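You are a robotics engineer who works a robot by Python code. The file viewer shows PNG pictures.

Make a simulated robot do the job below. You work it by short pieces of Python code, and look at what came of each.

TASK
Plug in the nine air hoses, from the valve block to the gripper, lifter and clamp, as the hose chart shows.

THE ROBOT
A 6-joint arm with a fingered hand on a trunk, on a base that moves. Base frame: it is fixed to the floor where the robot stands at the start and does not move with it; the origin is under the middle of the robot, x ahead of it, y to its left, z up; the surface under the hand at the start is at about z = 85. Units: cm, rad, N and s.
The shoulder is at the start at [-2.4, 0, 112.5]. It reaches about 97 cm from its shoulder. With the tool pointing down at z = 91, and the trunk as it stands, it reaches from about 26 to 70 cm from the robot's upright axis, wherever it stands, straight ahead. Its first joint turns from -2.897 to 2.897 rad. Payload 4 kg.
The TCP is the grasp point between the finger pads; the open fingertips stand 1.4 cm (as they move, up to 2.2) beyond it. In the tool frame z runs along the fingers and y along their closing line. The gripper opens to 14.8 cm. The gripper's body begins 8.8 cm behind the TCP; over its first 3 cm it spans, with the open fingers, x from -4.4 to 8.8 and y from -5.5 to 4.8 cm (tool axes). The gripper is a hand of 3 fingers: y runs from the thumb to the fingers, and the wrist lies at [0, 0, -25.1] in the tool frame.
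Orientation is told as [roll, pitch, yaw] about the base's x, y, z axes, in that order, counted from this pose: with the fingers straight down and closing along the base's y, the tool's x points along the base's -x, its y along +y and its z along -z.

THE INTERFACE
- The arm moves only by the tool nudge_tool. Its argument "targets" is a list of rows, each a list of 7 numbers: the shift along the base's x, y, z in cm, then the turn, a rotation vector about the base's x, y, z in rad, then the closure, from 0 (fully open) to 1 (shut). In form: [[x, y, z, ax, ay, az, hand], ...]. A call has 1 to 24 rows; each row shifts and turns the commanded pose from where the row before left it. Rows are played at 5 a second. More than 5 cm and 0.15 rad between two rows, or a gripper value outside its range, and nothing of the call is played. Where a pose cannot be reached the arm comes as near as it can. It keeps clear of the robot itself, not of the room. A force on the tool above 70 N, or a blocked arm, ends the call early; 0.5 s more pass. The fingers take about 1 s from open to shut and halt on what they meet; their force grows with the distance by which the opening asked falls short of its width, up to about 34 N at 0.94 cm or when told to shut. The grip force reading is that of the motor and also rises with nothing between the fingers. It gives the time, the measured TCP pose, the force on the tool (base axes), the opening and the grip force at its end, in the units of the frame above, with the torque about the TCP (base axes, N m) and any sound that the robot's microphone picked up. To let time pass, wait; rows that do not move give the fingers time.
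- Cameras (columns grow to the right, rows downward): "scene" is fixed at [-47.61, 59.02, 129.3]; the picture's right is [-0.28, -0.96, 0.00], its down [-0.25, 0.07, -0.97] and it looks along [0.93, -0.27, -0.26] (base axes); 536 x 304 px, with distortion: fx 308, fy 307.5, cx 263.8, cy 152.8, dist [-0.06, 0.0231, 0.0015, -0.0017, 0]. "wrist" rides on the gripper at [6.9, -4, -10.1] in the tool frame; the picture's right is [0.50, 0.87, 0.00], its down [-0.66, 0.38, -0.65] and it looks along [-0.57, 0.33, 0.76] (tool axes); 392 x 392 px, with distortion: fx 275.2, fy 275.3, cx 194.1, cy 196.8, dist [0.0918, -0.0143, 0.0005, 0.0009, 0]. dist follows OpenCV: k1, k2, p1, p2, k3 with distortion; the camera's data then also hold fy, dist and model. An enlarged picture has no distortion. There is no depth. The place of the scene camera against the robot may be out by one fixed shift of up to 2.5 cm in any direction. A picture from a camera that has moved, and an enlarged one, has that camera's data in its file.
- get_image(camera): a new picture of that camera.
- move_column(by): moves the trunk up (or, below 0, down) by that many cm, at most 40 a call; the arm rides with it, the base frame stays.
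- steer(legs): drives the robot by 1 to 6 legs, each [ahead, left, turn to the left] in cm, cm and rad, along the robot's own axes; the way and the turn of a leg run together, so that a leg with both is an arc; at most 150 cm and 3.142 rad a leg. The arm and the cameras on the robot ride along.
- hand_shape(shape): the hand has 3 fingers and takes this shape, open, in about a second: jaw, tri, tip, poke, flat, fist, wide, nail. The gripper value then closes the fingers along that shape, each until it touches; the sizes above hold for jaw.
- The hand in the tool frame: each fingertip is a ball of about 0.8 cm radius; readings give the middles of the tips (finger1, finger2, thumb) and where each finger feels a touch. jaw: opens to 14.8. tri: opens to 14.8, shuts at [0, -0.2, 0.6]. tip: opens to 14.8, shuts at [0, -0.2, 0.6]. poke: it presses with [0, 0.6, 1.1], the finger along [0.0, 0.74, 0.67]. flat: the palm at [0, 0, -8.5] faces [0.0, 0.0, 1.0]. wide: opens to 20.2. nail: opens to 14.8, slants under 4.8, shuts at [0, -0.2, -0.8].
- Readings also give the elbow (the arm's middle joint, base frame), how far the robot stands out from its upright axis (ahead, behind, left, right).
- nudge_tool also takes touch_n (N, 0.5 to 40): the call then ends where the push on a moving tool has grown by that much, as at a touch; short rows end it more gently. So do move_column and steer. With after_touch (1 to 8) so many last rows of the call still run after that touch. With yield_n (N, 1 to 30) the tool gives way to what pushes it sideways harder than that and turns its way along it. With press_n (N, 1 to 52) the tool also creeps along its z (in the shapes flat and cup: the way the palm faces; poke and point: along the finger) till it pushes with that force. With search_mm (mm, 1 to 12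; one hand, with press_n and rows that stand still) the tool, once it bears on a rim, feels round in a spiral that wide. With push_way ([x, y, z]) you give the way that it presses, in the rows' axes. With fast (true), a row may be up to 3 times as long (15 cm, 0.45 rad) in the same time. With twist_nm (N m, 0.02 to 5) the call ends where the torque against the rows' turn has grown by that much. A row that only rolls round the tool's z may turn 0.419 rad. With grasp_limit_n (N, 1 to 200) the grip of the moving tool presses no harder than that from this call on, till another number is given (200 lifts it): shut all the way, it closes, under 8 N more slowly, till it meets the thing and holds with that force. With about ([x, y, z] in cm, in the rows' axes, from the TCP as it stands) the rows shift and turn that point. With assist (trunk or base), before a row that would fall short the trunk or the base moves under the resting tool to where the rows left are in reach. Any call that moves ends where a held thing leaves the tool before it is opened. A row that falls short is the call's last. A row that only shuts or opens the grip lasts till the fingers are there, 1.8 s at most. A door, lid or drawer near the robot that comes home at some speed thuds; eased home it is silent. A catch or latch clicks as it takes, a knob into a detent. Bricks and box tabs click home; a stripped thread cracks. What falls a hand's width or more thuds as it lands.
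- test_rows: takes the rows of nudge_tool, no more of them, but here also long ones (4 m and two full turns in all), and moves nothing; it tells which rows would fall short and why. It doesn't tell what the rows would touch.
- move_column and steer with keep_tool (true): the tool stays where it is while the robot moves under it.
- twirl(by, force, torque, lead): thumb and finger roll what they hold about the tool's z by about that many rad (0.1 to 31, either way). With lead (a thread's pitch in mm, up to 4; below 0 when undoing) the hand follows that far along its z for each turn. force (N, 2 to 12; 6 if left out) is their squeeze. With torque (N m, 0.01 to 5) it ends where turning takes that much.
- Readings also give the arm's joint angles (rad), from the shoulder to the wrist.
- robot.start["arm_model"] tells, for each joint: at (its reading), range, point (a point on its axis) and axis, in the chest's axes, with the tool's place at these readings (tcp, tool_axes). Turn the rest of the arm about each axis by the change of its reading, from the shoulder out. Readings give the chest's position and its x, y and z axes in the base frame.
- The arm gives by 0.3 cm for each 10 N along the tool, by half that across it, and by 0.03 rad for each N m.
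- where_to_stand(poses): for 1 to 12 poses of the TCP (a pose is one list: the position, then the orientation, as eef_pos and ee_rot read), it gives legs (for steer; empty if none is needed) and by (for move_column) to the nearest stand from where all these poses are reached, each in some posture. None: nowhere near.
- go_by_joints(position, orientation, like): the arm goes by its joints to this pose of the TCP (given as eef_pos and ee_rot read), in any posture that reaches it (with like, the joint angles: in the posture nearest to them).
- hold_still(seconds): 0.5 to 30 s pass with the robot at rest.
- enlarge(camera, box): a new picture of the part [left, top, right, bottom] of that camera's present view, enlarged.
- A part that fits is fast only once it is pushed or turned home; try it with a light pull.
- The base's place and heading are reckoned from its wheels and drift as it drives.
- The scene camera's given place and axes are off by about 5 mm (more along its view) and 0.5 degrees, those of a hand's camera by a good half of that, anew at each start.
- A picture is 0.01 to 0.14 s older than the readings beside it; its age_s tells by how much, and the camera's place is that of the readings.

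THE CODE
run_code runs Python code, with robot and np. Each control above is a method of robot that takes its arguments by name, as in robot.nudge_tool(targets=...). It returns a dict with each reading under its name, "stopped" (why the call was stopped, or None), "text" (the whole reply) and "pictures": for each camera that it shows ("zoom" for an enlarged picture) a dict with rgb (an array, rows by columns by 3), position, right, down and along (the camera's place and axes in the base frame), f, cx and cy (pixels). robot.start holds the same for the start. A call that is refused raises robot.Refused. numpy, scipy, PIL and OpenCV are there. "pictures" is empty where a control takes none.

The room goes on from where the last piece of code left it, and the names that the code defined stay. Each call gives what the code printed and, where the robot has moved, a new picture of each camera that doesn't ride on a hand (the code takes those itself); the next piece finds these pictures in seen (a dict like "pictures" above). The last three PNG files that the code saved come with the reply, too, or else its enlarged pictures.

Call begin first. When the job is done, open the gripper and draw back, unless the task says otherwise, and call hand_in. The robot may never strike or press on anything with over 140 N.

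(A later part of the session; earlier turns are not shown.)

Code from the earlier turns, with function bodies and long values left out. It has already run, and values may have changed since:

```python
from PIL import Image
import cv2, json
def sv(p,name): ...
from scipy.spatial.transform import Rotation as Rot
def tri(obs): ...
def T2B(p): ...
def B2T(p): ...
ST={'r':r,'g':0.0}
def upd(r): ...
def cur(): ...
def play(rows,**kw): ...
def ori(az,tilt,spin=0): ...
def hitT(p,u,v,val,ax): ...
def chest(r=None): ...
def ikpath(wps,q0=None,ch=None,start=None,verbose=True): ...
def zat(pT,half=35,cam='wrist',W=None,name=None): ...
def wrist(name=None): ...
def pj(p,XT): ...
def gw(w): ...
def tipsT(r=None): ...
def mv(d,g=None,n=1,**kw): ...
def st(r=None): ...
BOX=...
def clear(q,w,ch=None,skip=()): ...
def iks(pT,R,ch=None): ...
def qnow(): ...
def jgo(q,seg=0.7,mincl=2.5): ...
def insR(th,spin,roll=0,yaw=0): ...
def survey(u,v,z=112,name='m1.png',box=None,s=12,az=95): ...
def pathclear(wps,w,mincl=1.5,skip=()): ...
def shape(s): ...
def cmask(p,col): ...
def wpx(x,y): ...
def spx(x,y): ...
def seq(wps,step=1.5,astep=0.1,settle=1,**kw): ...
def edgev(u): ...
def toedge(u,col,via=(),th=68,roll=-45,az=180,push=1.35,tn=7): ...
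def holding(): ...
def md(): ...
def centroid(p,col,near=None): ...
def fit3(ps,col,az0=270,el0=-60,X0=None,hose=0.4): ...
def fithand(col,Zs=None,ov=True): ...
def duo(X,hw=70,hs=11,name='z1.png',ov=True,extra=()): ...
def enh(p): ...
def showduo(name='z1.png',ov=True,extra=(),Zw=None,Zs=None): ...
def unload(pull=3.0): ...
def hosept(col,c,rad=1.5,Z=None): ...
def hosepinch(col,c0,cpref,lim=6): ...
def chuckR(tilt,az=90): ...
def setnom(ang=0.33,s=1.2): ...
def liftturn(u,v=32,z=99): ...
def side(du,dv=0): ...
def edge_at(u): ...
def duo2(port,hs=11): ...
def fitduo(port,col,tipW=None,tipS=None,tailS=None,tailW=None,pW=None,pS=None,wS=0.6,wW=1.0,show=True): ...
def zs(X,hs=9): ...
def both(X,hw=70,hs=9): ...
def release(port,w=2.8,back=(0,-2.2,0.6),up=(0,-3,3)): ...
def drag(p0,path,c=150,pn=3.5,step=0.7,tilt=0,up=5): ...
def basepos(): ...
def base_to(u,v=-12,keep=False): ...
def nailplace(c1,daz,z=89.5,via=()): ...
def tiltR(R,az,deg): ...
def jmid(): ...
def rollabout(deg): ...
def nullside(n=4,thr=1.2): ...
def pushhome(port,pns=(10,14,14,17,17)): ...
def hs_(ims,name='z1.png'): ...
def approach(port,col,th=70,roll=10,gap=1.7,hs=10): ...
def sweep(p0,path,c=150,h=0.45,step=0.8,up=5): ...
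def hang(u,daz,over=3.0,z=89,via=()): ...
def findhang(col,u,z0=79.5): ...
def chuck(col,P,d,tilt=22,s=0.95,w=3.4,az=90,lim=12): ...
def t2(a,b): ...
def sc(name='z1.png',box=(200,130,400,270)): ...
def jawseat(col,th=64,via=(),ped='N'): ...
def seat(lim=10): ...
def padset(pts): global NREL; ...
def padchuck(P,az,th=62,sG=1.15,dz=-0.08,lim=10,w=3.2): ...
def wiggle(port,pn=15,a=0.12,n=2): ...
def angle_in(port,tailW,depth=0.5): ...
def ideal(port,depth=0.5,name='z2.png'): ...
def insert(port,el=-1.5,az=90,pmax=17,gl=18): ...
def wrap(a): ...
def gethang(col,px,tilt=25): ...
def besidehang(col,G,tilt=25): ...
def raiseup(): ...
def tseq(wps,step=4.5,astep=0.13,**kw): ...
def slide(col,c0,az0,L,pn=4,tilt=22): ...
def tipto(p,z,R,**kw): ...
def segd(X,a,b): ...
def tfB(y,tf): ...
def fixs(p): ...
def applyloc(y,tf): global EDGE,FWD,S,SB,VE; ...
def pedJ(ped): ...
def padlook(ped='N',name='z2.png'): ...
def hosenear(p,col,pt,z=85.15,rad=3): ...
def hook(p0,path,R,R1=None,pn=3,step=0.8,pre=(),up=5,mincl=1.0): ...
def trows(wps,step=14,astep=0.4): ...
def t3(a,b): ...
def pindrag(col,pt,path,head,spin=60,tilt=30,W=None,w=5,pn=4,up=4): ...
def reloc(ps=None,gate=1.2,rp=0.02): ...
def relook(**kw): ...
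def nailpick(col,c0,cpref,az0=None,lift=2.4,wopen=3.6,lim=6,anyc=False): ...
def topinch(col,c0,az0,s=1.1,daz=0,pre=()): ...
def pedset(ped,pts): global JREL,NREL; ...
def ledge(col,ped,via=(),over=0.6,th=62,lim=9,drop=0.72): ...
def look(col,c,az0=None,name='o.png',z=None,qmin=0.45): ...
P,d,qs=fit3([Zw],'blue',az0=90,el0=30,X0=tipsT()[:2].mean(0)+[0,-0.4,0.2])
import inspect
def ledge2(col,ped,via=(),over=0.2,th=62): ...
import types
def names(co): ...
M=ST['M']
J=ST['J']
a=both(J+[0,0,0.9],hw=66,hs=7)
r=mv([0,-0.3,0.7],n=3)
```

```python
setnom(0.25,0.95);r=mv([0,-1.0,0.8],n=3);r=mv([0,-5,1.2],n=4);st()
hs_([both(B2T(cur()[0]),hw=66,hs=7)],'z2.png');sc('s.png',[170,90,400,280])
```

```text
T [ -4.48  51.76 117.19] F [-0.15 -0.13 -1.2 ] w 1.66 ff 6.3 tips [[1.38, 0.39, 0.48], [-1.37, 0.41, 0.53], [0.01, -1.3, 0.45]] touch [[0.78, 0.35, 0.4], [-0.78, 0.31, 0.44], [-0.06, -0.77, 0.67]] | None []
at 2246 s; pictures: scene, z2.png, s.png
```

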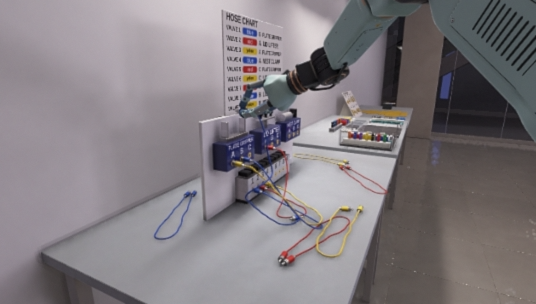

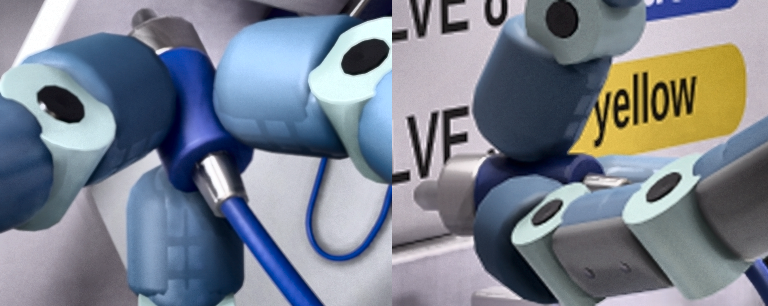

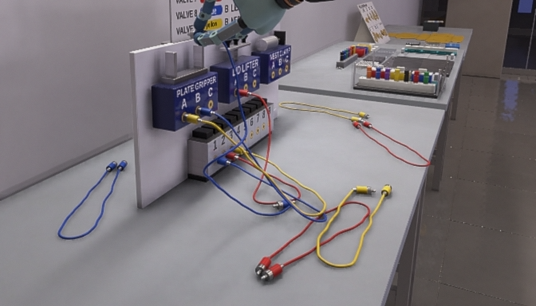

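```python
Ru=ori(80,75,240)
wps=[(np.array([-3,46,126.]),ori(85,68,240)),(np.array([-2,40,136.]),Ru)];print(ikpath(wps+[(np.array([-2,38,148.]),Ru)]))
r=tseq(wps,step=2.5,settle=2);st();sc('s1.png',[170,30,400,280])
```

```text
q [1.01 0.56 0.   1.4  1.48 0.84 1.34] margin 1.16 err 0.000 minq6 0.81 elbow [-32.93   5.02 146.  ] wrist [ -5.02  22.84 135.39]
  q [1.11 0.39 0.   1.47 1.55 0.89 1.37] margin 1.09 err 0.000 minq6 0.81 elbow [-36.5    0.73 149.77] wrist [ -6.2   16.15 142.48]
  q [1.16 0.35 0.   1.2  1.31 0.99 1.75] margin 1.02 err 0.000 minq6 0.81 elbow [-37.44  -0.6  150.58] wrist [ -6.2   14.15 154.49]
(array([1.16, 0.35, 0.  , 1.2 , 1.31, 0.99, 1.75]), np.float64(1.02108860191995), np.float64(7.919534689797355e-06), np.float64(0.8113803999554839))
T [ -2.19  40.27 135.79] F [-0.03 -0.24 -0.4 ] w 1.61 ff 5.7 tips [[1.38, 0.39, 0.48], [-1.37, 0.41, 0.53], [-0.03, -1.27, 0.48]] touch [[0.71, 0.39, 0.45], [-0.68, 0.43, 0.43], [0.05, -0.76, 0.72]] | None []
at 2249 s; pictures: scene, s1.png
```

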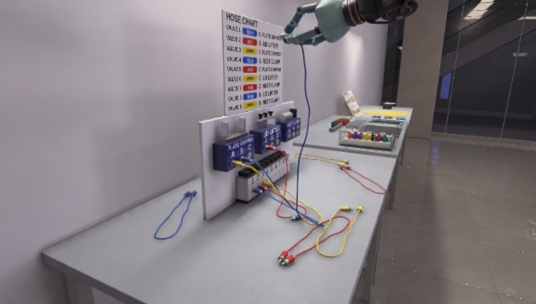

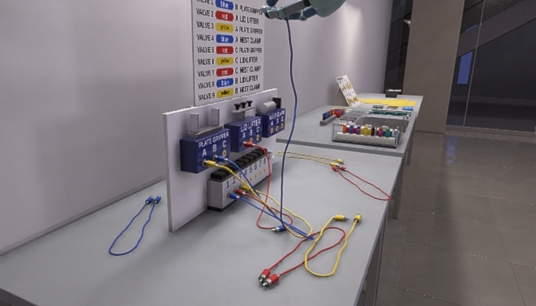

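```python
a=zs([0,36,88],22)['rgb']
r=seq([(np.array([-2,39,143.]),Ru)],step=1.0,settle=2);st();b=zs([0,36,88],22)['rgb'];hs_([a,b],'z1.png')
```

```text
T [ -1.86  38.76 143.15] F [-0.   -0.45 -0.15] w 1.61 ff 5.9 tips [[1.27, 0.49, 0.38], [-1.37, 0.41, 0.53], [-0.03, -1.27, 0.48]] touch [[0.68, 0.26, 0.43], [-0.74, 0.28, 0.43], [0.08, -0.75, 0.73]] | None []
at 2251 s; pictures: scene, z1.png
```

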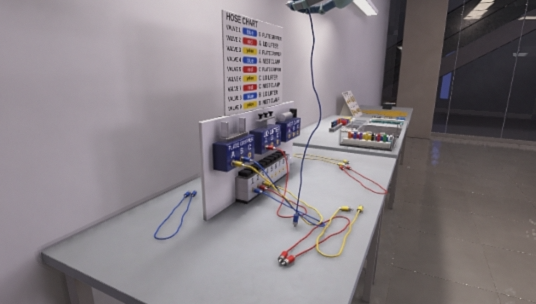

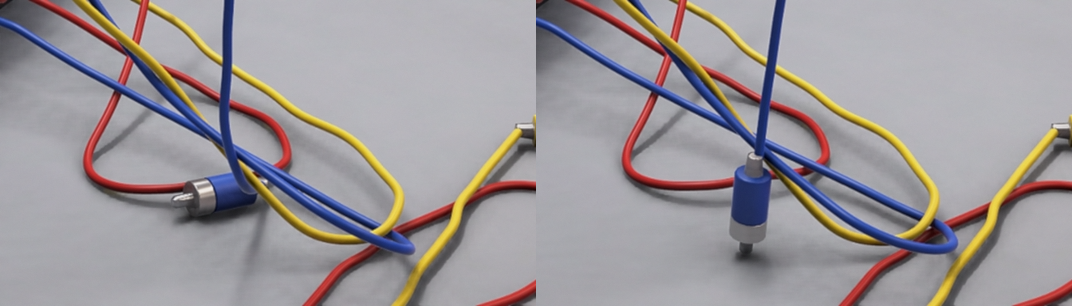

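```python
r=seq([(np.array([-2,36,153.]),Ru)],step=1.0,settle=2);st()
base_to(-30,-10,keep=True);st()
r=upd(robot.hold_still(seconds=1))
base_to(4,-10);st();print(ST['r']['joint angles'])
```

```text
T [ -1.98  36.01 152.93] F [-0.06 -0.19 -0.27] w 1.62 ff 6.2 tips [[1.22, 0.5, 0.56], [-1.37, 0.41, 0.53], [-0.03, -1.27, 0.48]] touch [[0.73, 0.32, 0.38], [-0.81, 0.44, 0.39], [0.01, -0.9, 0.66]] | None []
base [-29.42 -10.07] 0.901 None
T [ -2.08  36.36 152.97] F [ 0.99 -0.08  0.1 ] w 1.62 ff 5.8 tips [[1.22, 0.5, 0.56], [-1.37, 0.41, 0.53], [-0.03, -1.27, 0.48]] touch [[0.71, 0.35, 0.38], [-0.65, 0.41, 0.4], [0.02, -0.81, 0.73]] | None []
base [  3.59 -10.  ] 0.905 None
T [ 31.07  36.43 153.03] F [ 0.17 -0.51 -0.8 ] w 1.62 ff 6.2 tips [[1.22, 0.5, 0.56], [-1.37, 0.41, 0.53], [-0.03, -1.27, 0.48]] touch [[0.72, 0.22, 0.4], [-0.66, 0.34, 0.49], [-0.06, -0.8, 0.75]] | None []
[0.899, -0.185, 0.0, 1.684, 1.189, 0.752, 1.913]
at 2265 s; pictures: scene
```

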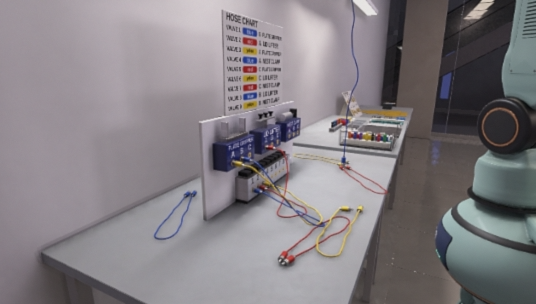

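```python
wps=[(np.array([40,45,149.]),Ru)]
r=tseq(wps,step=1.2,settle=6)
wps=[(np.array([40,45,141.]),Ru),(np.array([38,40,132.]),Ru),(np.array([33,32,118.]),ori(85,68,240)),(np.array([26,30,106.]),insR(66,240,10)),(np.array([20,40,99.]),insR(66,240,15))]
print(ikpath(wps));print(pathclear(wps,1.5))
r=tseq(wps,step=2,settle=2);st()
```

```text
q [0.86 0.14 0.   1.66 1.54 0.64 1.47] margin 0.91 err 0.000 minq6 0.64 elbow [ 10.37  -1.9  153.09] wrist [ 35.8   21.15 147.48]
  q [0.91 0.09 0.   2.   1.87 0.73 1.02] margin 0.57 err 0.000 minq6 0.64 elbow [  9.28  -3.35 153.58] wrist [ 33.79  16.15 138.48]
  q [1.01 0.14 0.   2.35 1.93 0.91 0.65] margin 0.21 err 0.000 minq6 0.64 elbow [ 10.99  -3.08 153.23] wrist [ 30.97   8.84 127.39]
  q [0.98 0.41 0.   2.51 2.04 1.11 0.4 ] margin 0.05 err 0.000 minq6 0.64 elbow [ 18.47   2.45 149.22] wrist [ 27.77   7.1  116.04]
  q [0.63 0.65 0.   2.37 2.4  1.14 0.36] margin 0.05 err 0.000 minq6 0.64 elbow [ 18.17  12.73 143.05] wrist [ 22.63  17.1  108.85]
(array([0.63, 0.65, 0.  , 2.37, 2.4 , 1.14, 0.36]), np.float64(0.053606422526987885), np.float64(1.583508742303904e-05), np.float64(0.6410466184561536))
(14.28, 'L', 'tip')
T [19.81 40.02 98.82] F [ 0.22 -0.34 -0.56] w 1.79 ff 6.9 tips [[1.34, 0.44, 0.35], [-1.33, 0.47, 0.45], [-0.05, -1.44, 0.39]] touch [[0.71, 0.17, 0.38], [-0.74, 0.29, 0.48], [0.01, -0.78, 0.56]] | None []
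at 2279 s; pictures: scene
```

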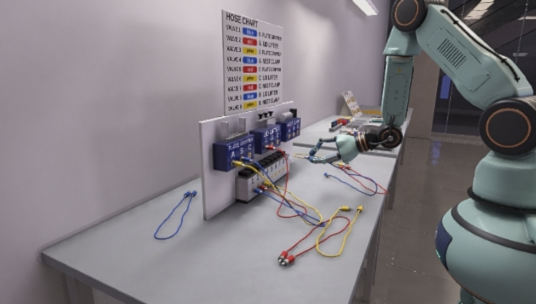

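```python
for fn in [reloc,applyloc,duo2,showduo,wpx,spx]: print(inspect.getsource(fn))
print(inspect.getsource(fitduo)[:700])
relook();sv(wrist(),'w.png')
```

```text
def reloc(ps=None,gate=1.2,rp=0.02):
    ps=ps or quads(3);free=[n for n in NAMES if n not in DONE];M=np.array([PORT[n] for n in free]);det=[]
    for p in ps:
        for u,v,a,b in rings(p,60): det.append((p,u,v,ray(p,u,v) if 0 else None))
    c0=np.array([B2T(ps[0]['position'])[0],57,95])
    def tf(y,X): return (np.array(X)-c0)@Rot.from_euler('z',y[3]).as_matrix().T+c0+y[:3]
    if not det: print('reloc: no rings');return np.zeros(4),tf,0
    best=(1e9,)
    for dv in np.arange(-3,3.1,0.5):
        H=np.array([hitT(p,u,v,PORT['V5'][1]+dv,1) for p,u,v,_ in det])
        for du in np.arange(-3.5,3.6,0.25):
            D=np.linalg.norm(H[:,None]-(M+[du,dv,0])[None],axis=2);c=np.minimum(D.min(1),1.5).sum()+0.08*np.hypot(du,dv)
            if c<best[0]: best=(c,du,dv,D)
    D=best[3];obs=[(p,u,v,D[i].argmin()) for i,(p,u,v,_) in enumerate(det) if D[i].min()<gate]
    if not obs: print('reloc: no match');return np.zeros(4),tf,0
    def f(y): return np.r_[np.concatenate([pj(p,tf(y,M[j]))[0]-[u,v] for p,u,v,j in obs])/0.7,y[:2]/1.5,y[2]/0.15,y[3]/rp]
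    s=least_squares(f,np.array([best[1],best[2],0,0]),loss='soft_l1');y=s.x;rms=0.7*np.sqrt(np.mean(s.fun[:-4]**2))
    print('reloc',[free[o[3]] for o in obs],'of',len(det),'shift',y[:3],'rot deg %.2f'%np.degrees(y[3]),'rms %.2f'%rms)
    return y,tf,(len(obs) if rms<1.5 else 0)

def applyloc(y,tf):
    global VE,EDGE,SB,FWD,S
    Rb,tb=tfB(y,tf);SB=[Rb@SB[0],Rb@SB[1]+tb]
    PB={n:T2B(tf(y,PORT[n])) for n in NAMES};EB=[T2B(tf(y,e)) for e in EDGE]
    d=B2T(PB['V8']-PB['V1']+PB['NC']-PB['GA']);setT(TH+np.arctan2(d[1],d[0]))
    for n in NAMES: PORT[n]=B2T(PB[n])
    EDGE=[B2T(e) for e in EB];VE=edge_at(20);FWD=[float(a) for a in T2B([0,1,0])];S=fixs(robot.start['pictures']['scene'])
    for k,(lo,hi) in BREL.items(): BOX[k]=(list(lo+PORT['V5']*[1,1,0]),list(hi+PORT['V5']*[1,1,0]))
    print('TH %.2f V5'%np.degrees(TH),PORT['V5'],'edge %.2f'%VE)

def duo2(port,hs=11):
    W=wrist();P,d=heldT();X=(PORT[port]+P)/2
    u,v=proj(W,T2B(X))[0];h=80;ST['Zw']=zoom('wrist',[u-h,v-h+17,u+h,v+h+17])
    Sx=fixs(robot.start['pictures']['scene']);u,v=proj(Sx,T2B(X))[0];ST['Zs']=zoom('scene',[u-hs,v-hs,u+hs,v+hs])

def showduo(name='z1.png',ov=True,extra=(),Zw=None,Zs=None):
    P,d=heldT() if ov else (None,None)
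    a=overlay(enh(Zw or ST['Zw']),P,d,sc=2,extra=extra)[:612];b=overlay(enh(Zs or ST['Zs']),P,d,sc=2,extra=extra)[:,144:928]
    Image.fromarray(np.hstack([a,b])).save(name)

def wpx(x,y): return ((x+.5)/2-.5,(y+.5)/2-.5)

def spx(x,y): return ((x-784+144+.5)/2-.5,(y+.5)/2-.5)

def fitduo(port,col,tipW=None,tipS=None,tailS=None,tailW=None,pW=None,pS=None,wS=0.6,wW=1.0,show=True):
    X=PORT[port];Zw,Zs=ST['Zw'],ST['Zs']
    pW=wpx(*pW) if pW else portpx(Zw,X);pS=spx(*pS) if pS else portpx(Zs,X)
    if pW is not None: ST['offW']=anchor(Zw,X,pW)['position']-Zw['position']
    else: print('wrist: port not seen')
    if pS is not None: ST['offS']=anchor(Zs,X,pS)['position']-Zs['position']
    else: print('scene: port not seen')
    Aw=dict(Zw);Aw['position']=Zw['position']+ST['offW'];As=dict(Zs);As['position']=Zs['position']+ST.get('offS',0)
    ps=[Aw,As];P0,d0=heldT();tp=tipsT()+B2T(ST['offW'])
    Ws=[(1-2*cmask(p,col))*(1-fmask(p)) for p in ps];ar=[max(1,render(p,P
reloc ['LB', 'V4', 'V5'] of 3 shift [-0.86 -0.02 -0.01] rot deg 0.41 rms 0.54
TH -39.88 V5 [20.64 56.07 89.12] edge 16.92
at 2279 s; pictures: w.png
```

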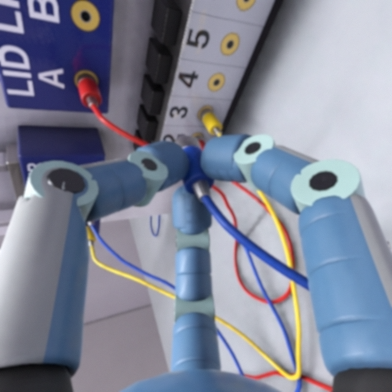

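```python
approach('V4','blue',th=71,roll=34);print(ST['r']['joint angles'])
```

```text
(2.91, 'valve', 'tip')
T [17.54 51.38 89.75] F [-0.14  0.04  0.  ] w 1.8 ff 5.9 tips [[1.34, 0.44, 0.35], [-1.3, 0.35, 0.39], [-0.05, -1.44, 0.39]] touch [[0.73, 0.17, 0.46], [-0.65, 0.29, 0.34], [-0.05, -0.83, 0.56]] | None []
[0.466, 1.051, 0.0, 1.943, 2.492, 1.241, 0.705]
at 2282 s; pictures: scene, z2.png
```

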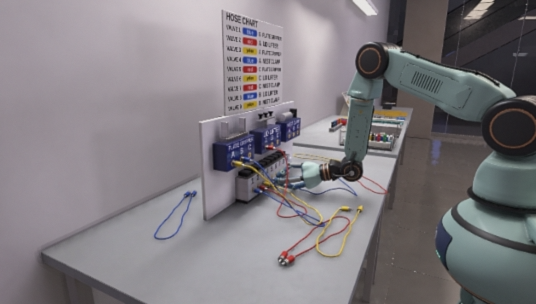

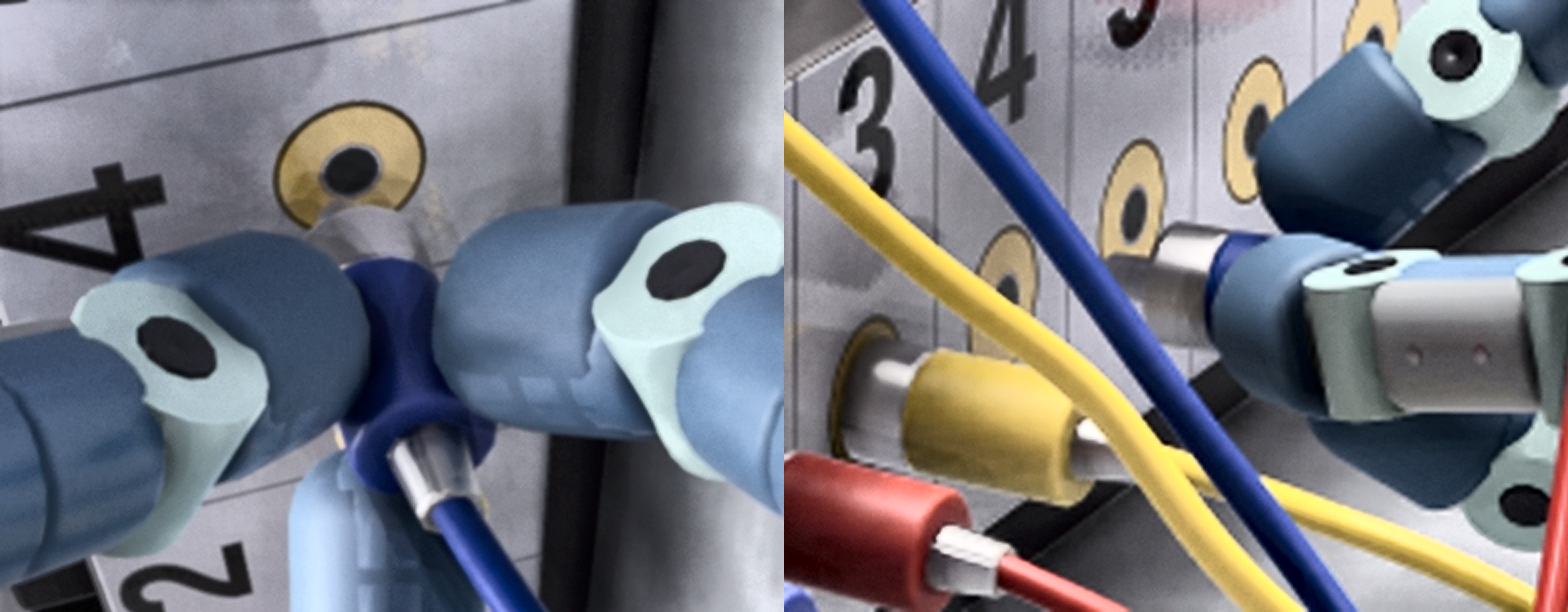

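```python
fitduo('V4','blue',tipS=(1100,276),tailW=(447,514),pW=(351,169),pS=(1005,303),wS=0.1,wW=0.8)
```

```text
tip-port [ 0.4  -1.08  0.41] az 87.5 el -1.2 res [ 0.54 -0.45  0.43 -0.17] offW [-0.02 -0.01  0.05] s [0.3  0.25 0.89] dist [1.43 1.23 1.54] tool d [ 0.05 -0.33  0.94]
at 2282 s; pictures: z2.png
```

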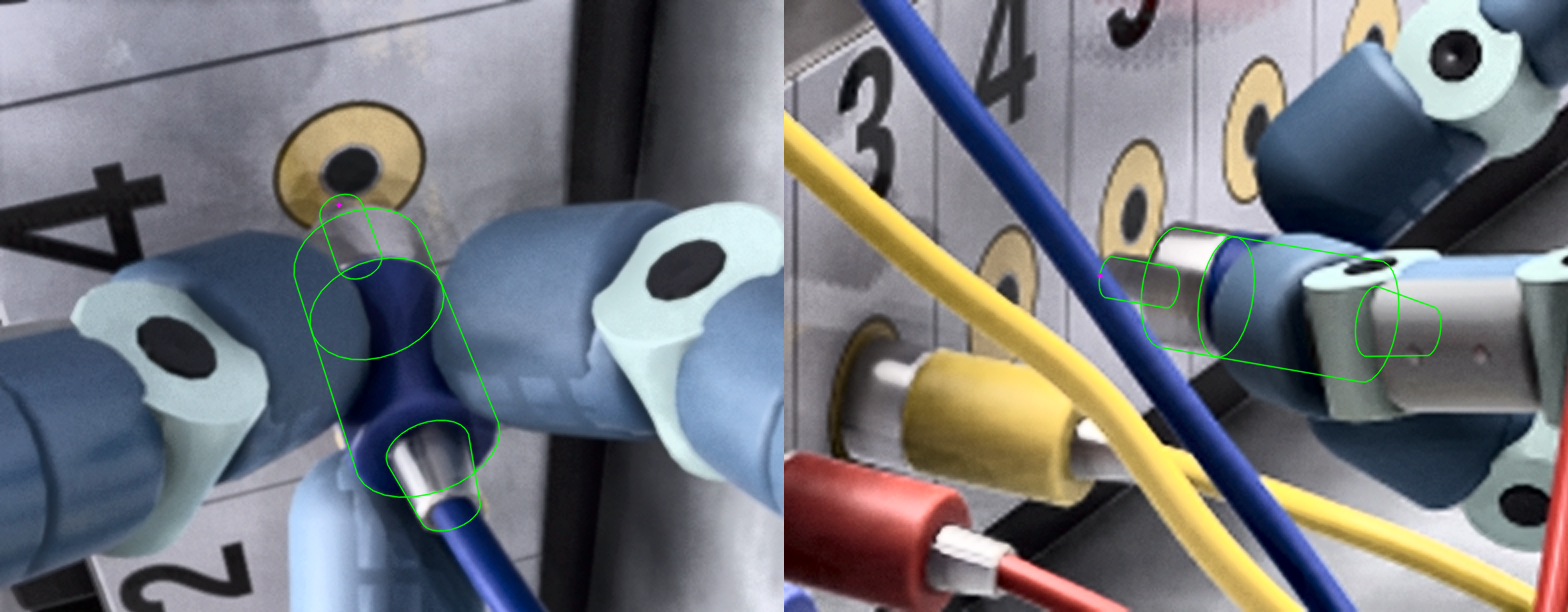

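```python
ok=insert('V4',el=-1.5);print(ok)
```

```text
tip-port [-0.03 -0.48  0.  ] [-0.    1.   -0.03]
contact [-0.04  0.44 -0.06] F [ 0.31 -4.54  0.93] []
10 [0.09 0.64 0.03] F [ 0.64 -7.58  0.63] w 1.75 [] None
14 [-0.04  1.04 -0.13] F [  1.47 -10.4    1.8 ] w 1.74 ['heard: snap'] None
True
at 2292 s; pictures: scene, z1.png
```

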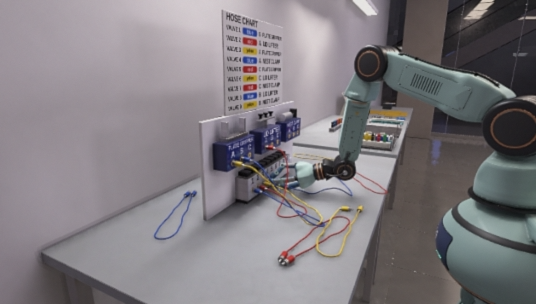

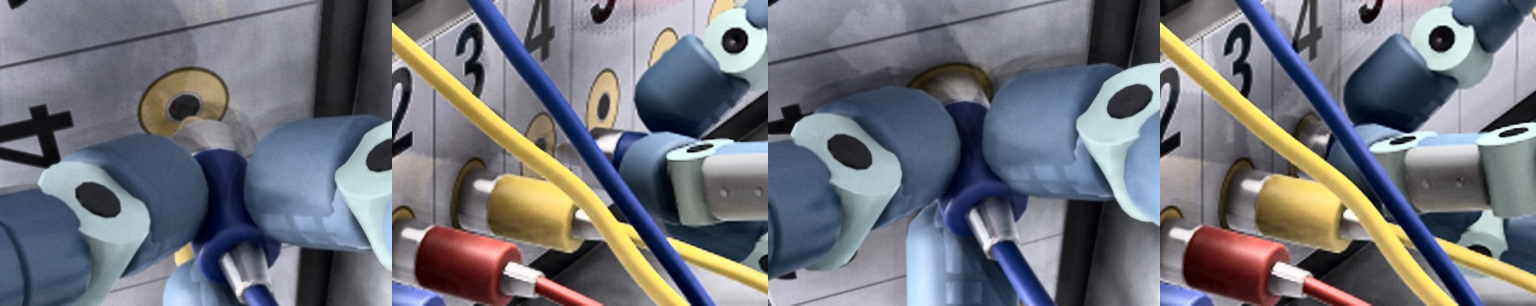

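```python
release('V4',w=2.6);st()
r=mv([4,-6,8],n=5)
survey(30,30,z=114,box=(0,70,14,62))
```

```text
pull [1.07 2.39 1.87] [-0.02  1.03 -0.06]
T [17.3  53.31 89.22] F [ 0.4 -1.1  0.7] w 2.54 ff 0.1 tips [[1.93, 1.03, 0.62], [-1.69, 0.99, 0.65], [-0.02, -2.08, 0.58]] touch [None, [-2.44, 1.73, 0.61], None] | None []
T [17.24 48.26 92.92] F [-0.54 -0.45 -0.5 ] w 2.58 ff 0.0 tips [[1.93, 1.03, 0.62], [-1.77, 1.12, 0.62], [-0.02, -2.08, 0.58]] touch None | None []
blue [(42.2, 41.07)]
red [(54.47, 37.67), (56.14, 35.13)]
yellow [(12.92, 27.0), (14.53, 22.57)]
at 2306 s; pictures: scene, z2.png, m1.png
```

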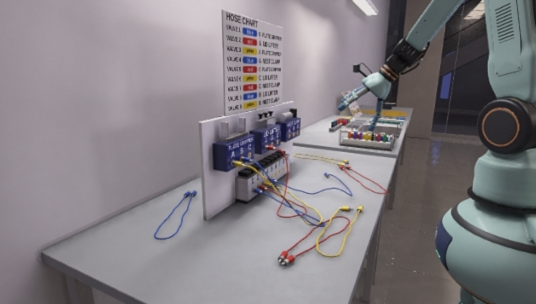

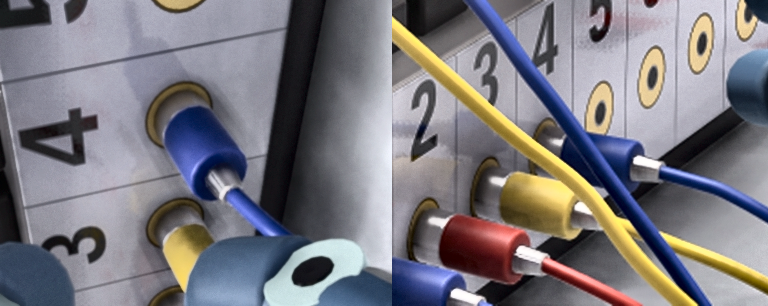

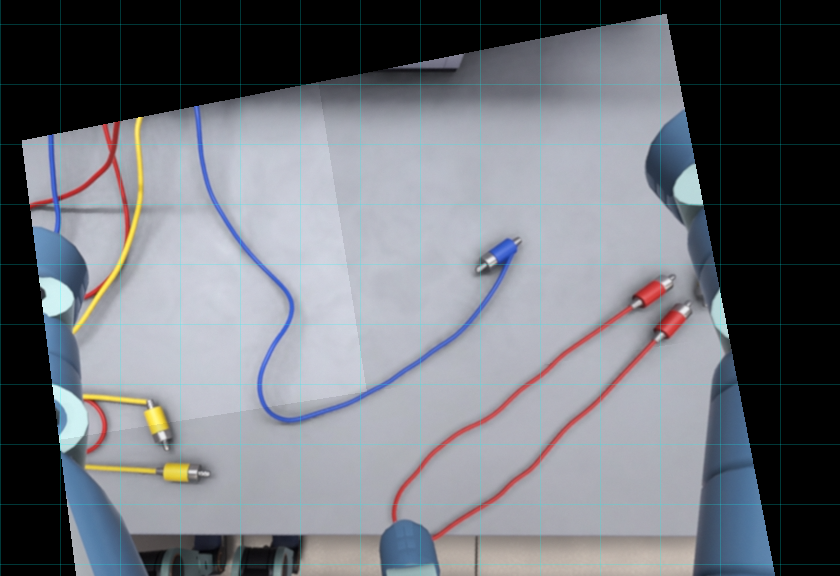

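```python
R=ori(70,30,60);print(ikpath([(np.array([36,31,97.]),R)]))
r=tseq([(np.array([36,31,97.]),R)],settle=2);W=wrist()
pindrag('blue',(38.8,34.8),[(34,29.5)],head=70,W=W)
survey(30,28,z=108,box=(10,60,14,56))
```

```text
q [ 0.79  0.47  0.    2.16  1.67  0.24 -2.01] margin 0.40 err 0.000 minq6 0.24 elbow [ 17.7    6.39 147.83] wrist [ 31.71  19.22 118.71]
(array([ 0.79,  0.47,  0.  ,  2.16,  1.67,  0.24, -2.01]), np.float64(0.40347489794180547), np.float64(8.921088009544099e-05), np.float64(0.24221860304252288))
[38.77 34.83] 45.35755642594802 2
STOPPED stopped in row 4: the force on the tool changed by as much as was asked; the commanded pose now lies on the row's line, as far along as the tool got
[39.18 36.66 85.86] [None, None, [0.14, -3.42, 1.35]]
T [35.24 33.87 88.02] F [1.83 0.62 5.3 ] w 4.86 ff 0.2 tips [[2.83, 1.6, 0.65], [-2.79, 1.53, 0.64], [-0.03, -3.33, 0.55]] touch [None, None, [0.1, -3.51, 1.48]] | None []
blue [(42.64, 34.91)]
red []
yellow [(12.98, 27.11), (14.57, 22.72)]
at 2321 s; pictures: scene, z1.png, m1.png
```

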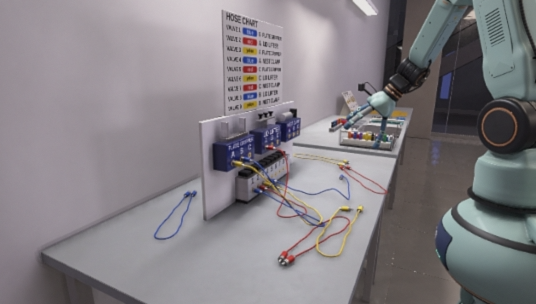

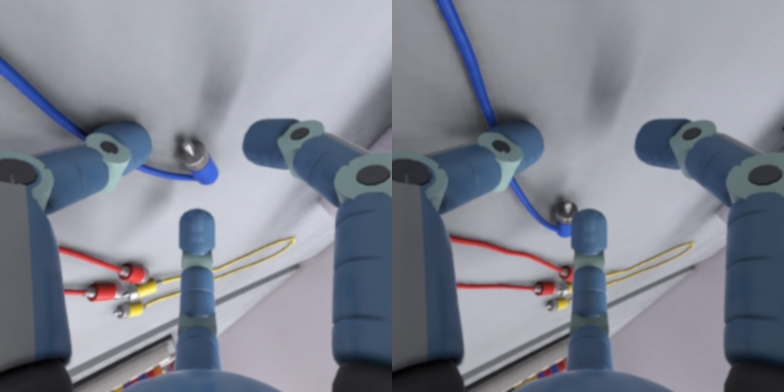

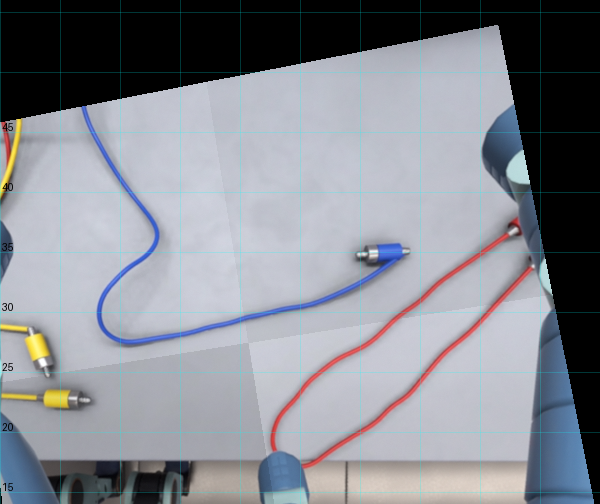

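```python
P,az,c=nailpick('blue',(42.3,34.9),92,az0=182);print(P,az,c)
```

```text
plug blue [43.42 34.97 85.68] az -177.7 q 0.76
STOPPED stopped in row 7: the force on the tool changed by as much as was asked; the commanded pose now lies on the row's line, as far along as the tool got
touch z [85.8  85.68 85.64] [None, [-1.83, 0.96, -0.01], None]
T [42.03 35.48 87.23] F [-0.24 -0.33 -0.5 ] w 2.39 ff 4.2 tips [[1.8, 1.06, -0.83], [-1.09, 0.59, -1.02], [0.03, -2.18, -0.79]] touch [[1.31, 0.87, -0.78], [-0.56, 0.41, -0.85], [0.0, -1.63, -0.8]] | None []
[43.42 34.97 85.68] -177.6536989455043 92.34630105449571
at 2336 s; pictures: scene, z1.png
```

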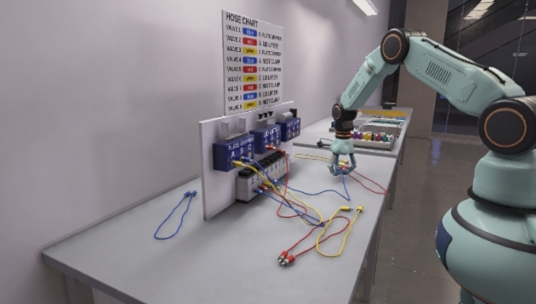

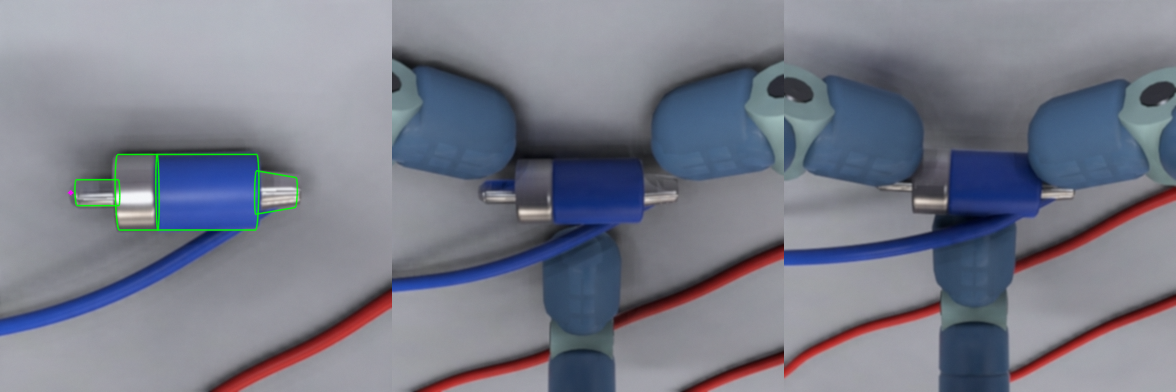

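```python
base_to(1,-19,keep=True);st()
hang(25,-60,via=[(34,29)])
```

```text
base [  0.9  -18.75] 0.899 None
T [42.13 35.75 87.17] F [0.22 0.05 0.  ] w 2.39 ff 4.7 tips [[1.8, 1.06, -0.83], [-1.09, 0.59, -1.02], [0.03, -2.18, -0.79]] touch [[1.31, 0.89, -0.79], [-0.6, 0.38, -0.92], [-0.02, -1.57, -0.84]] | None []
at 2349 s; pictures: scene, z2.png
```

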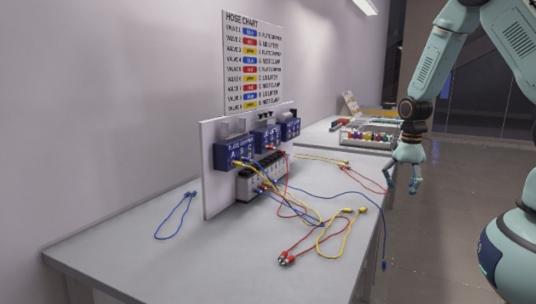

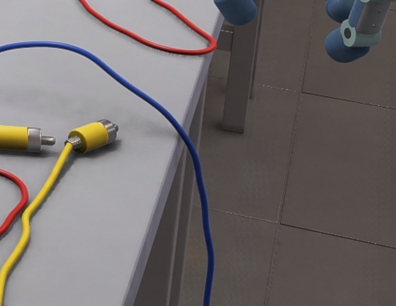

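```python
upd(robot.hold_still(seconds=6));Sx=fixs(robot.get_image(camera='scene')['pictures']['scene']);W=wrist()
hs_([W['rgb'],zs([24,15,66],25)['rgb']],'z1.png');print(hitT(Sx,384,265,24,0),B2T(cur()[0]))
```

```text
[24.   13.82 62.39] [24.81 11.01 91.75]
at 2358 s; pictures: scene, z1.png
```

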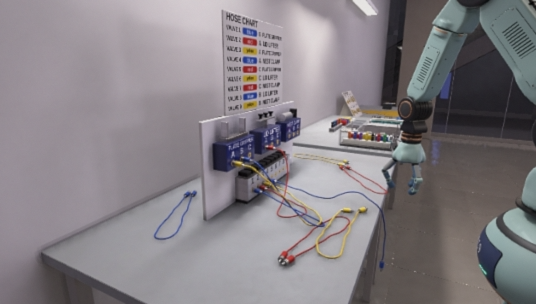

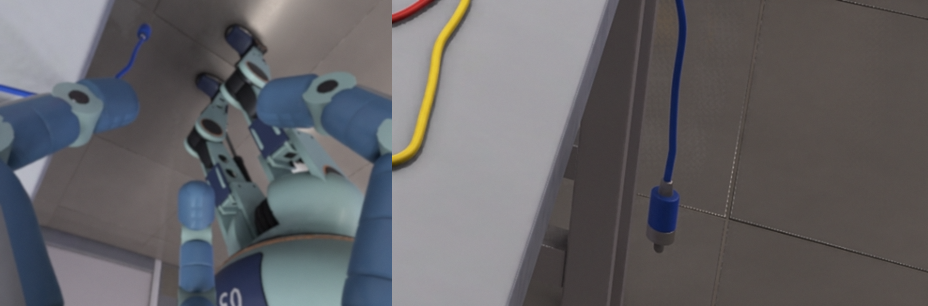

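```python
def blobpx(p,col,G0,dia=1.0):
    dist=np.linalg.norm(B2T(p['position'])-G0);k=max(3,int(dia*p['f']/dist))|1
    m=cv2.morphologyEx((cmask(p,col)>0.7).astype(np.uint8),cv2.MORPH_OPEN,cv2.getStructuringElement(cv2.MORPH_ELLIPSE,(k,k)))
    n_,lab,s_,ce=cv2.connectedComponentsWithStats(m);q=pj(p,G0)[0];a0=(p['f']/dist)**2
    cand=[ce[i] for i in range(1,n_) if 0.8*a0<s_[i][4]<5*a0]
    if not cand: raise Exception('no blob')
    return min(cand,key=lambda c:np.linalg.norm(c-q))
def findhang(col,G0):
    G0=np.array(G0,float);Z1=zat(G0,70);Z2=zs(G0,25);a=blobpx(Z1,col,G0,0.8);b=blobpx(Z2,col,G0,0.8);X,res=tri([(Z1,*a),(Z2,*b)]);print('G',B2T(X),res);return B2T(X)
G=findhang('blue',[23,14.5,63])
```

```text
G [18.4  14.54 65.72] [array([4.5, 2.5]), array([-4.2, -0.9])]
at 2358 s; pictures: 2851_zoom.png, 2852_zoom.png
```

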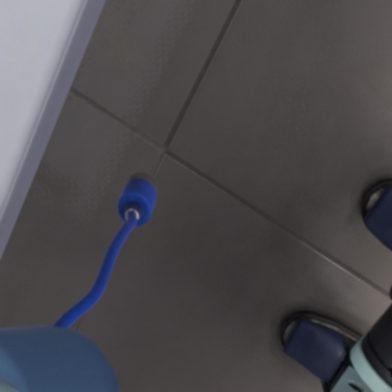

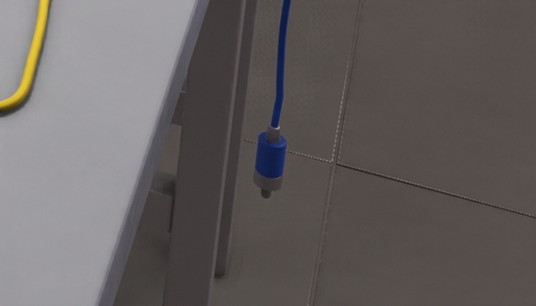

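```python
def prehang(G):
    X0=B2T(cur()[0]);r=mv([0,-2,3],n=2);shape('tri');mv([0,0,0],g=gw(6),n=3)
    if abs(basepos()[0]-(G[0]-25))>4 or abs(basepos()[1]+20)>3: base_to(G[0]-25,-20)
    wps=[(np.array([G[0],6.5,94.]),chuckR(25))];print(ikpath(wps));pathclear(wps,6);tseq(wps,settle=1)
prehang(G);P,d=besidehang('blue',G);print(P,d)
```

```text
base [ -6.82 -19.79] 0.903 None
  q [ 1.02  0.39  0.    2.51 -1.46 -0.41  0.53] margin -0.01 err 0.000 minq6 0.02 elbow [  8.33  -8.63 149.69] wrist [ 18.4   -4.09 116.72]
(array([ 1.02,  0.39,  0.  ,  2.51, -1.46, -0.41,  0.53]), np.float64(-0.007538915570059146), np.float64(8.885307605931954e-05), np.float64(0.015163880869307136))
Traceback (most recent call last):
  File "code288", line 5, in <module>
    prehang(G);P,d=besidehang('blue',G);print(P,d)
    ~~~~~~~^^^
  File "code288", line 4, in prehang
    wps=[(np.array([G[0],6.5,94.]),chuckR(25))];print(ikpath(wps));pathclear(wps,6);tseq(wps,settle=1)
                                                                   ~~~~~~~~~^^^^^^^
  File "code45", line 11, in pathclear
    if worst[0]<mincl or mm<0.03 or me>0.01: raise Exception('path: %s margin %.2f err %.3f q %s'%(worst,mm,me,q))
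                                             ^^^^^^^^^^^^^^^^^^^^^^^^^^^^^^^^^^^^^^^^^^^^^^^^^^^^^^^^^^^^^^^^^^^^^
Exception: path: (38.48, 'L', 'cam') margin -0.01 err 0.000 q [ 1.02  0.39  0.    2.51 -1.46 -0.41  0.53]
at 2364 s; pictures: scene
```

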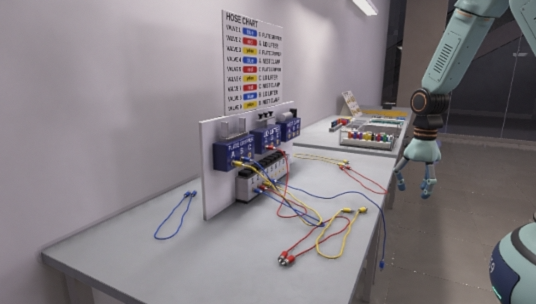

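```python
print(ST['r']['joint angles'],B2T(cur()[0]),chest()[0])
for zz in (94,88,82):
  for vv in (6.5,9):
    print(zz,vv,ikpath([(np.array([G[0],vv,zz*1.]),chuckR(0)),(np.array([G[0],vv,zz*1.]),chuckR(25))],verbose=False))
print(ikpath([(np.array([G[0],6.5,94.]),chuckR(0)),(np.array([G[0],6.5,85.]),chuckR(10)),(np.array([G[0],7,80.]),chuckR(25))]))
```

```text
[0.733, 0.379, 0.0, 2.288, 0.11, 0.428, 2.302] [17.1  7.8 94.7] [-19.85 -13.92 117.31]
94 6.5 (array([ 1.02,  0.39,  0.  ,  2.51,  1.68,  0.41, -2.62]), np.float64(0.05446297938044342), np.float64(4.515035074192038e-05), np.float64(0.2823836185547998))
94 9 (array([ 0.95,  0.4 ,  0.  ,  2.47,  1.68,  0.39, -2.54]), np.float64(0.09862956219827934), np.float64(4.156420365517618e-05), np.float64(0.2805504034082024))
88 6.5 (array([ 1.01,  0.6 ,  0.  ,  2.49,  2.07,  0.47, -3.03]), np.float64(-0.03266483993171709), np.float64(8.429532707118565e-05), np.float64(0.180879079969475))
88 9 (array([ 0.94,  0.6 ,  0.  ,  2.45,  2.07,  0.45, -2.96]), np.float64(0.04022417163498426), np.float64(6.280326263141122e-05), np.float64(0.18451228963558178))
82 6.5 (array([ 1.  ,  0.8 ,  0.  ,  2.44,  2.3 ,  0.56, -3.28]), np.float64(-0.28207117645731117), np.float64(9.990846201684707e-05), np.float64(0.10588020623986236))
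82 9 (array([ 0.93,  0.8 ,  0.  ,  2.39,  2.3 ,  0.53, -3.21]), np.float64(-0.21131236722130176), np.float64(9.998669962940355e-05), np.float64(0.11093062179953621))
  q [ 0.78  0.4   0.    2.29  0.11  0.41 -0.85] margin 0.27 err 0.000 minq6 0.41 elbow [  5.8   -5.17 149.3 ] wrist [ 18.41   6.5  119.07]
  q [ 0.85  0.64  0.    2.37  1.74  0.18 -2.55] margin 0.20 err 0.000 minq6 0.17 elbow [ 12.24  -1.4  143.73] wrist [ 18.4    2.14 109.69]
  q [ 0.98  0.87  0.    2.4   2.35  0.58 -3.32] margin -0.32 err 0.000 minq6 0.17 elbow [ 18.77  -1.12 137.4 ] wrist [ 18.4   -3.6  102.72]
(array([ 0.98,  0.87,  0.  ,  2.4 ,  2.35,  0.58, -3.32]), np.float64(-0.32258594696111675), np.float64(5.255299224768214e-05), np.float64(0.1715410533955497))
at 2364 s; pictures: none, as the robot has not moved
```

```python
b=basepos();a0=np.degrees(np.arctan2(7-b[1],G[0]-b[0]));print(a0)
for sp in (60-(90-a0),60+(90-a0)):
    print(sp,np.round(Rot.from_matrix(ori(a0,0,sp)@chuckR(0).T).magnitude(),3))
sp=[s_ for s_ in (60-(90-a0),60+(90-a0)) if Rot.from_matrix(ori(a0,0,s_)@chuckR(0).T).magnitude()<0.01][0]
wps=[(np.array([G[0],7.5,94.]),ori(a0,0,sp)),(np.array([G[0],7.5,90.]),ori(a0,38,sp)),(np.array([G[0],7.5,88.]),chuckR(25))]
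print(ikpath(wps))
```

```text
46.72322809387108
16.72322809387108 0.0
103.27677190612891 1.511
  q [ 0.76  0.41  0.    2.27  0.11  0.42 -0.83] margin 0.28 err 0.000 minq6 0.42 elbow [  5.79  -4.71 149.08] wrist [ 18.41   7.5  119.07]
  q [ 0.72  0.62  0.    2.71  3.15  0.89 -3.83] margin -0.82 err 0.000 minq6 0.08 elbow [  9.37   0.38 144.24] wrist [  7.81  -3.74 109.75]
  q [ 0.98  0.6   0.    2.47  2.07  0.46 -3.01] margin -0.82 err 0.000 minq6 0.08 elbow [ 13.24  -4.6  145.07] wrist [ 18.4   -3.1  110.72]
(array([ 0.98,  0.6 ,  0.  ,  2.47,  2.07,  0.46, -3.01]), np.float64(-0.8245790917857758), np.float64(7.194799771537296e-05), np.float64(0.08099378887358177))
at 2364 s; pictures: none, as the robot has not moved
```

```python
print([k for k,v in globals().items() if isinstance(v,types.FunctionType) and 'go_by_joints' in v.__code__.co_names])
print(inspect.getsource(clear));print(BOX)
print(iks(np.array([G[0],8.5,92.]),chuckR(25)))
```

```text
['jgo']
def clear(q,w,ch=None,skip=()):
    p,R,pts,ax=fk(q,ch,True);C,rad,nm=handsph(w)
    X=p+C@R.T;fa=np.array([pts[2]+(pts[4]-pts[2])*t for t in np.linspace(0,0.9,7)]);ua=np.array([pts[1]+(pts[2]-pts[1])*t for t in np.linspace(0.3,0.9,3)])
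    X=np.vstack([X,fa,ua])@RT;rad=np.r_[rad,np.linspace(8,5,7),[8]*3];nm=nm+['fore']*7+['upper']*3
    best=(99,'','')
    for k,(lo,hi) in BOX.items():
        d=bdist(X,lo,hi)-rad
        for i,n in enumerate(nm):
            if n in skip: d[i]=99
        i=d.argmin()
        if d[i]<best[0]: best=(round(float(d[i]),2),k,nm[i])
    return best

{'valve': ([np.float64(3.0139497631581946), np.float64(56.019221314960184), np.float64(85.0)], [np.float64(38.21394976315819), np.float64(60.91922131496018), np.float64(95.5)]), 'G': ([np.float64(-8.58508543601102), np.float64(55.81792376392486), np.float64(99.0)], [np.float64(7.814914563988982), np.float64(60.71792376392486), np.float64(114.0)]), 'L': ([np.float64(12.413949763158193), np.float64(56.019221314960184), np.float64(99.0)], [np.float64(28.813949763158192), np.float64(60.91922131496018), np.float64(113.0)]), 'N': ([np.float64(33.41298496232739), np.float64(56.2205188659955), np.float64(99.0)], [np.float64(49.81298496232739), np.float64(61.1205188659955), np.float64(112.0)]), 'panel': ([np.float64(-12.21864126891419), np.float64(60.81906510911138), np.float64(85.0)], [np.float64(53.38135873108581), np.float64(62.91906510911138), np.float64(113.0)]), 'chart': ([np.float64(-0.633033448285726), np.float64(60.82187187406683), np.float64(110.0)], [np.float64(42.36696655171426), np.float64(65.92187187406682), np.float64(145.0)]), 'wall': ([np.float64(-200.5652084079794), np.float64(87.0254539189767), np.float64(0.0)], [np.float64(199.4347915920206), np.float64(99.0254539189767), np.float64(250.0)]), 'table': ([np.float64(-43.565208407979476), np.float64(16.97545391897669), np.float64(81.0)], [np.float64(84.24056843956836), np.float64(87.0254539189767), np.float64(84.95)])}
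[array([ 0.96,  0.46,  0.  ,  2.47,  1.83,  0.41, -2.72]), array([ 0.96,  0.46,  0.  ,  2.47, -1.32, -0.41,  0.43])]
at 2364 s; pictures: none, as the robot has not moved
```

```python
def prehang(G):
    if B2T(cur()[0])[2]<93: r=mv([0,-2,3],n=2)
    shape('tri');mv([0,0,0],g=gw(6),n=3)
    if abs(basepos()[0]-(G[0]-25))>4 or abs(basepos()[1]+20)>3: base_to(G[0]-25,-20)
    qs=[q for q in iks(np.array([G[0],8.5,93.]),chuckR(25)) if q[5]<0];print(qs);jgo(qs[0]);st();print(qnow())
prehang(G);P,d=besidehang('blue',G);print(P,d)
```

```text
[array([ 0.96,  0.43,  0.  ,  2.48, -1.39, -0.4 ,  0.5 ])]
T [18.34  8.78 93.26] F [ 0.94 -0.65 -0.2 ] w 6.05 ff 0.1 tips [[3.23, 1.93, 0.59], [-3.35, 1.86, 0.58], [0.0, -3.75, 0.56]] touch None | None []
[ 0.96  0.42  0.    2.47 -1.4  -0.41  0.52]
T [18.32  7.55 66.53] F [ 0.36  0.34 -0.13] w 6.05 ff 0.0 tips [[3.23, 1.93, 0.59], [-3.35, 1.86, 0.58], [0.0, -3.75, 0.56]] touch None | None []
fit3 [18.62 14.33 67.14] az 175 el -88 [np.float32(0.92), np.float32(0.82)]
[18.62 14.33 67.14] [-0.03  0.   -1.  ]
at 2373 s; pictures: scene, z3.png
```

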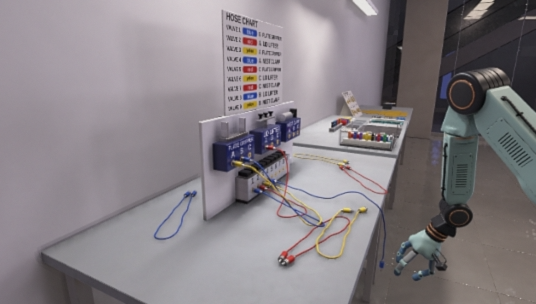

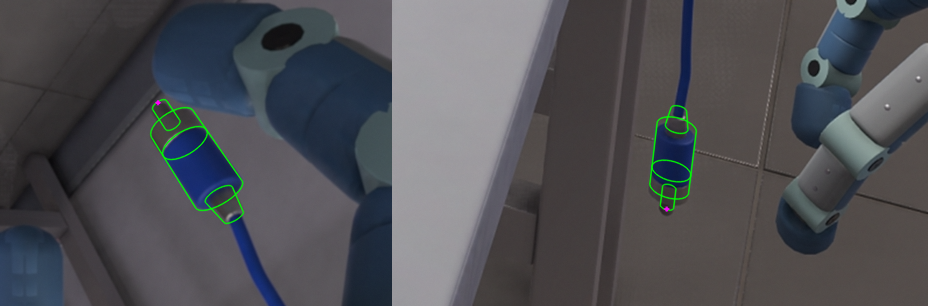

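```python
chuck('blue',P,d,tilt=25,lim=10)
```

```text
fit3 [18.59 14.32 67.12] az 175 el -86 [np.float32(0.89), np.float32(0.83)]
at [ 0.01  0.12 -0.11] None
T [18.4  13.71 66.55] F [ 0.83 -0.22 -0.3 ] w 0.92 ff 10.2 tips [[1.07, 0.7, 0.6], [-1.17, 0.71, 0.49], [0.0, -1.18, 0.55]] touch [[0.67, 0.4, 0.6], [-0.79, 0.49, 0.52], [-0.1, -0.6, 0.66]] | None []
at 2382 s; pictures: scene, z1.png
```

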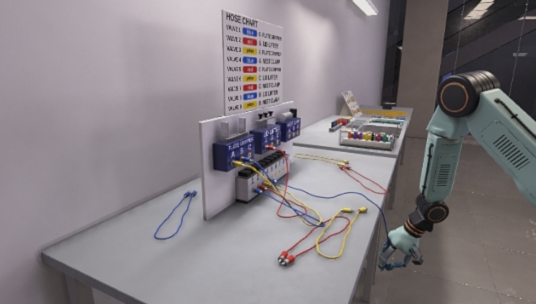

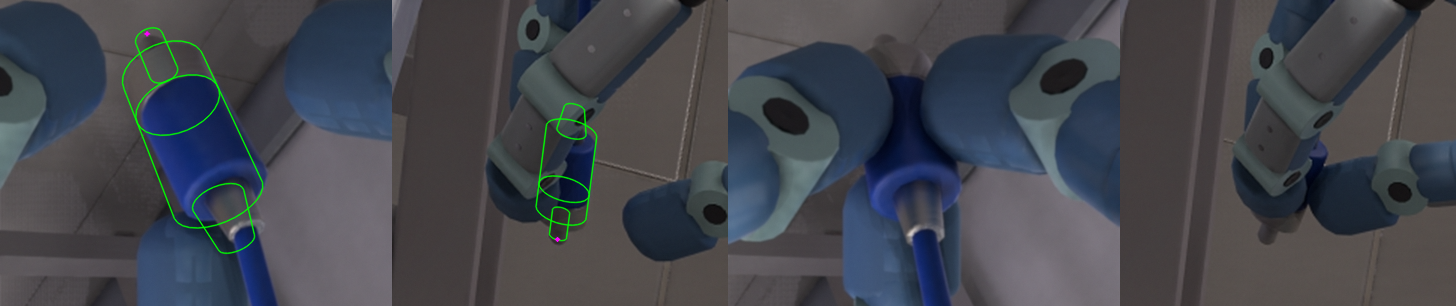

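```python
raiseup();liftturn(24,30,100);print(qnow())
```

```text
T [18.48 12.09 83.45] F [ 0.41 -0.18  0.2 ] w 0.9 ff 9.6 tips [[1.07, 0.7, 0.6], [-1.26, 0.62, 0.58], [0.0, -1.18, 0.55]] touch [[0.58, 0.4, 0.6], [-0.84, 0.49, 0.49], [-0.14, -0.61, 0.75]] | None []
Traceback (most recent call last):
  File "code295", line 1, in <module>
    raiseup();liftturn(24,30,100);print(qnow())
              ~~~~~~~~^^^^^^^^^^^
  File "code86", line 7, in liftturn
    pathclear(wps,1.5);r=seq(wps,step=2.5,astep=0.12);st()
    ~~~~~~~~~^^^^^^^^^
  File "code45", line 11, in pathclear
    if worst[0]<mincl or mm<0.03 or me>0.01: raise Exception('path: %s margin %.2f err %.3f q %s'%(worst,mm,me,q))
                                             ^^^^^^^^^^^^^^^^^^^^^^^^^^^^^^^^^^^^^^^^^^^^^^^^^^^^^^^^^^^^^^^^^^^^^
Exception: path: (20.2, 'L', 'cam') margin -1.08 err 0.000 q [ 0.89  0.58  0.    1.74 -1.75 -1.04  4.02]
at 2385 s; pictures: scene
```

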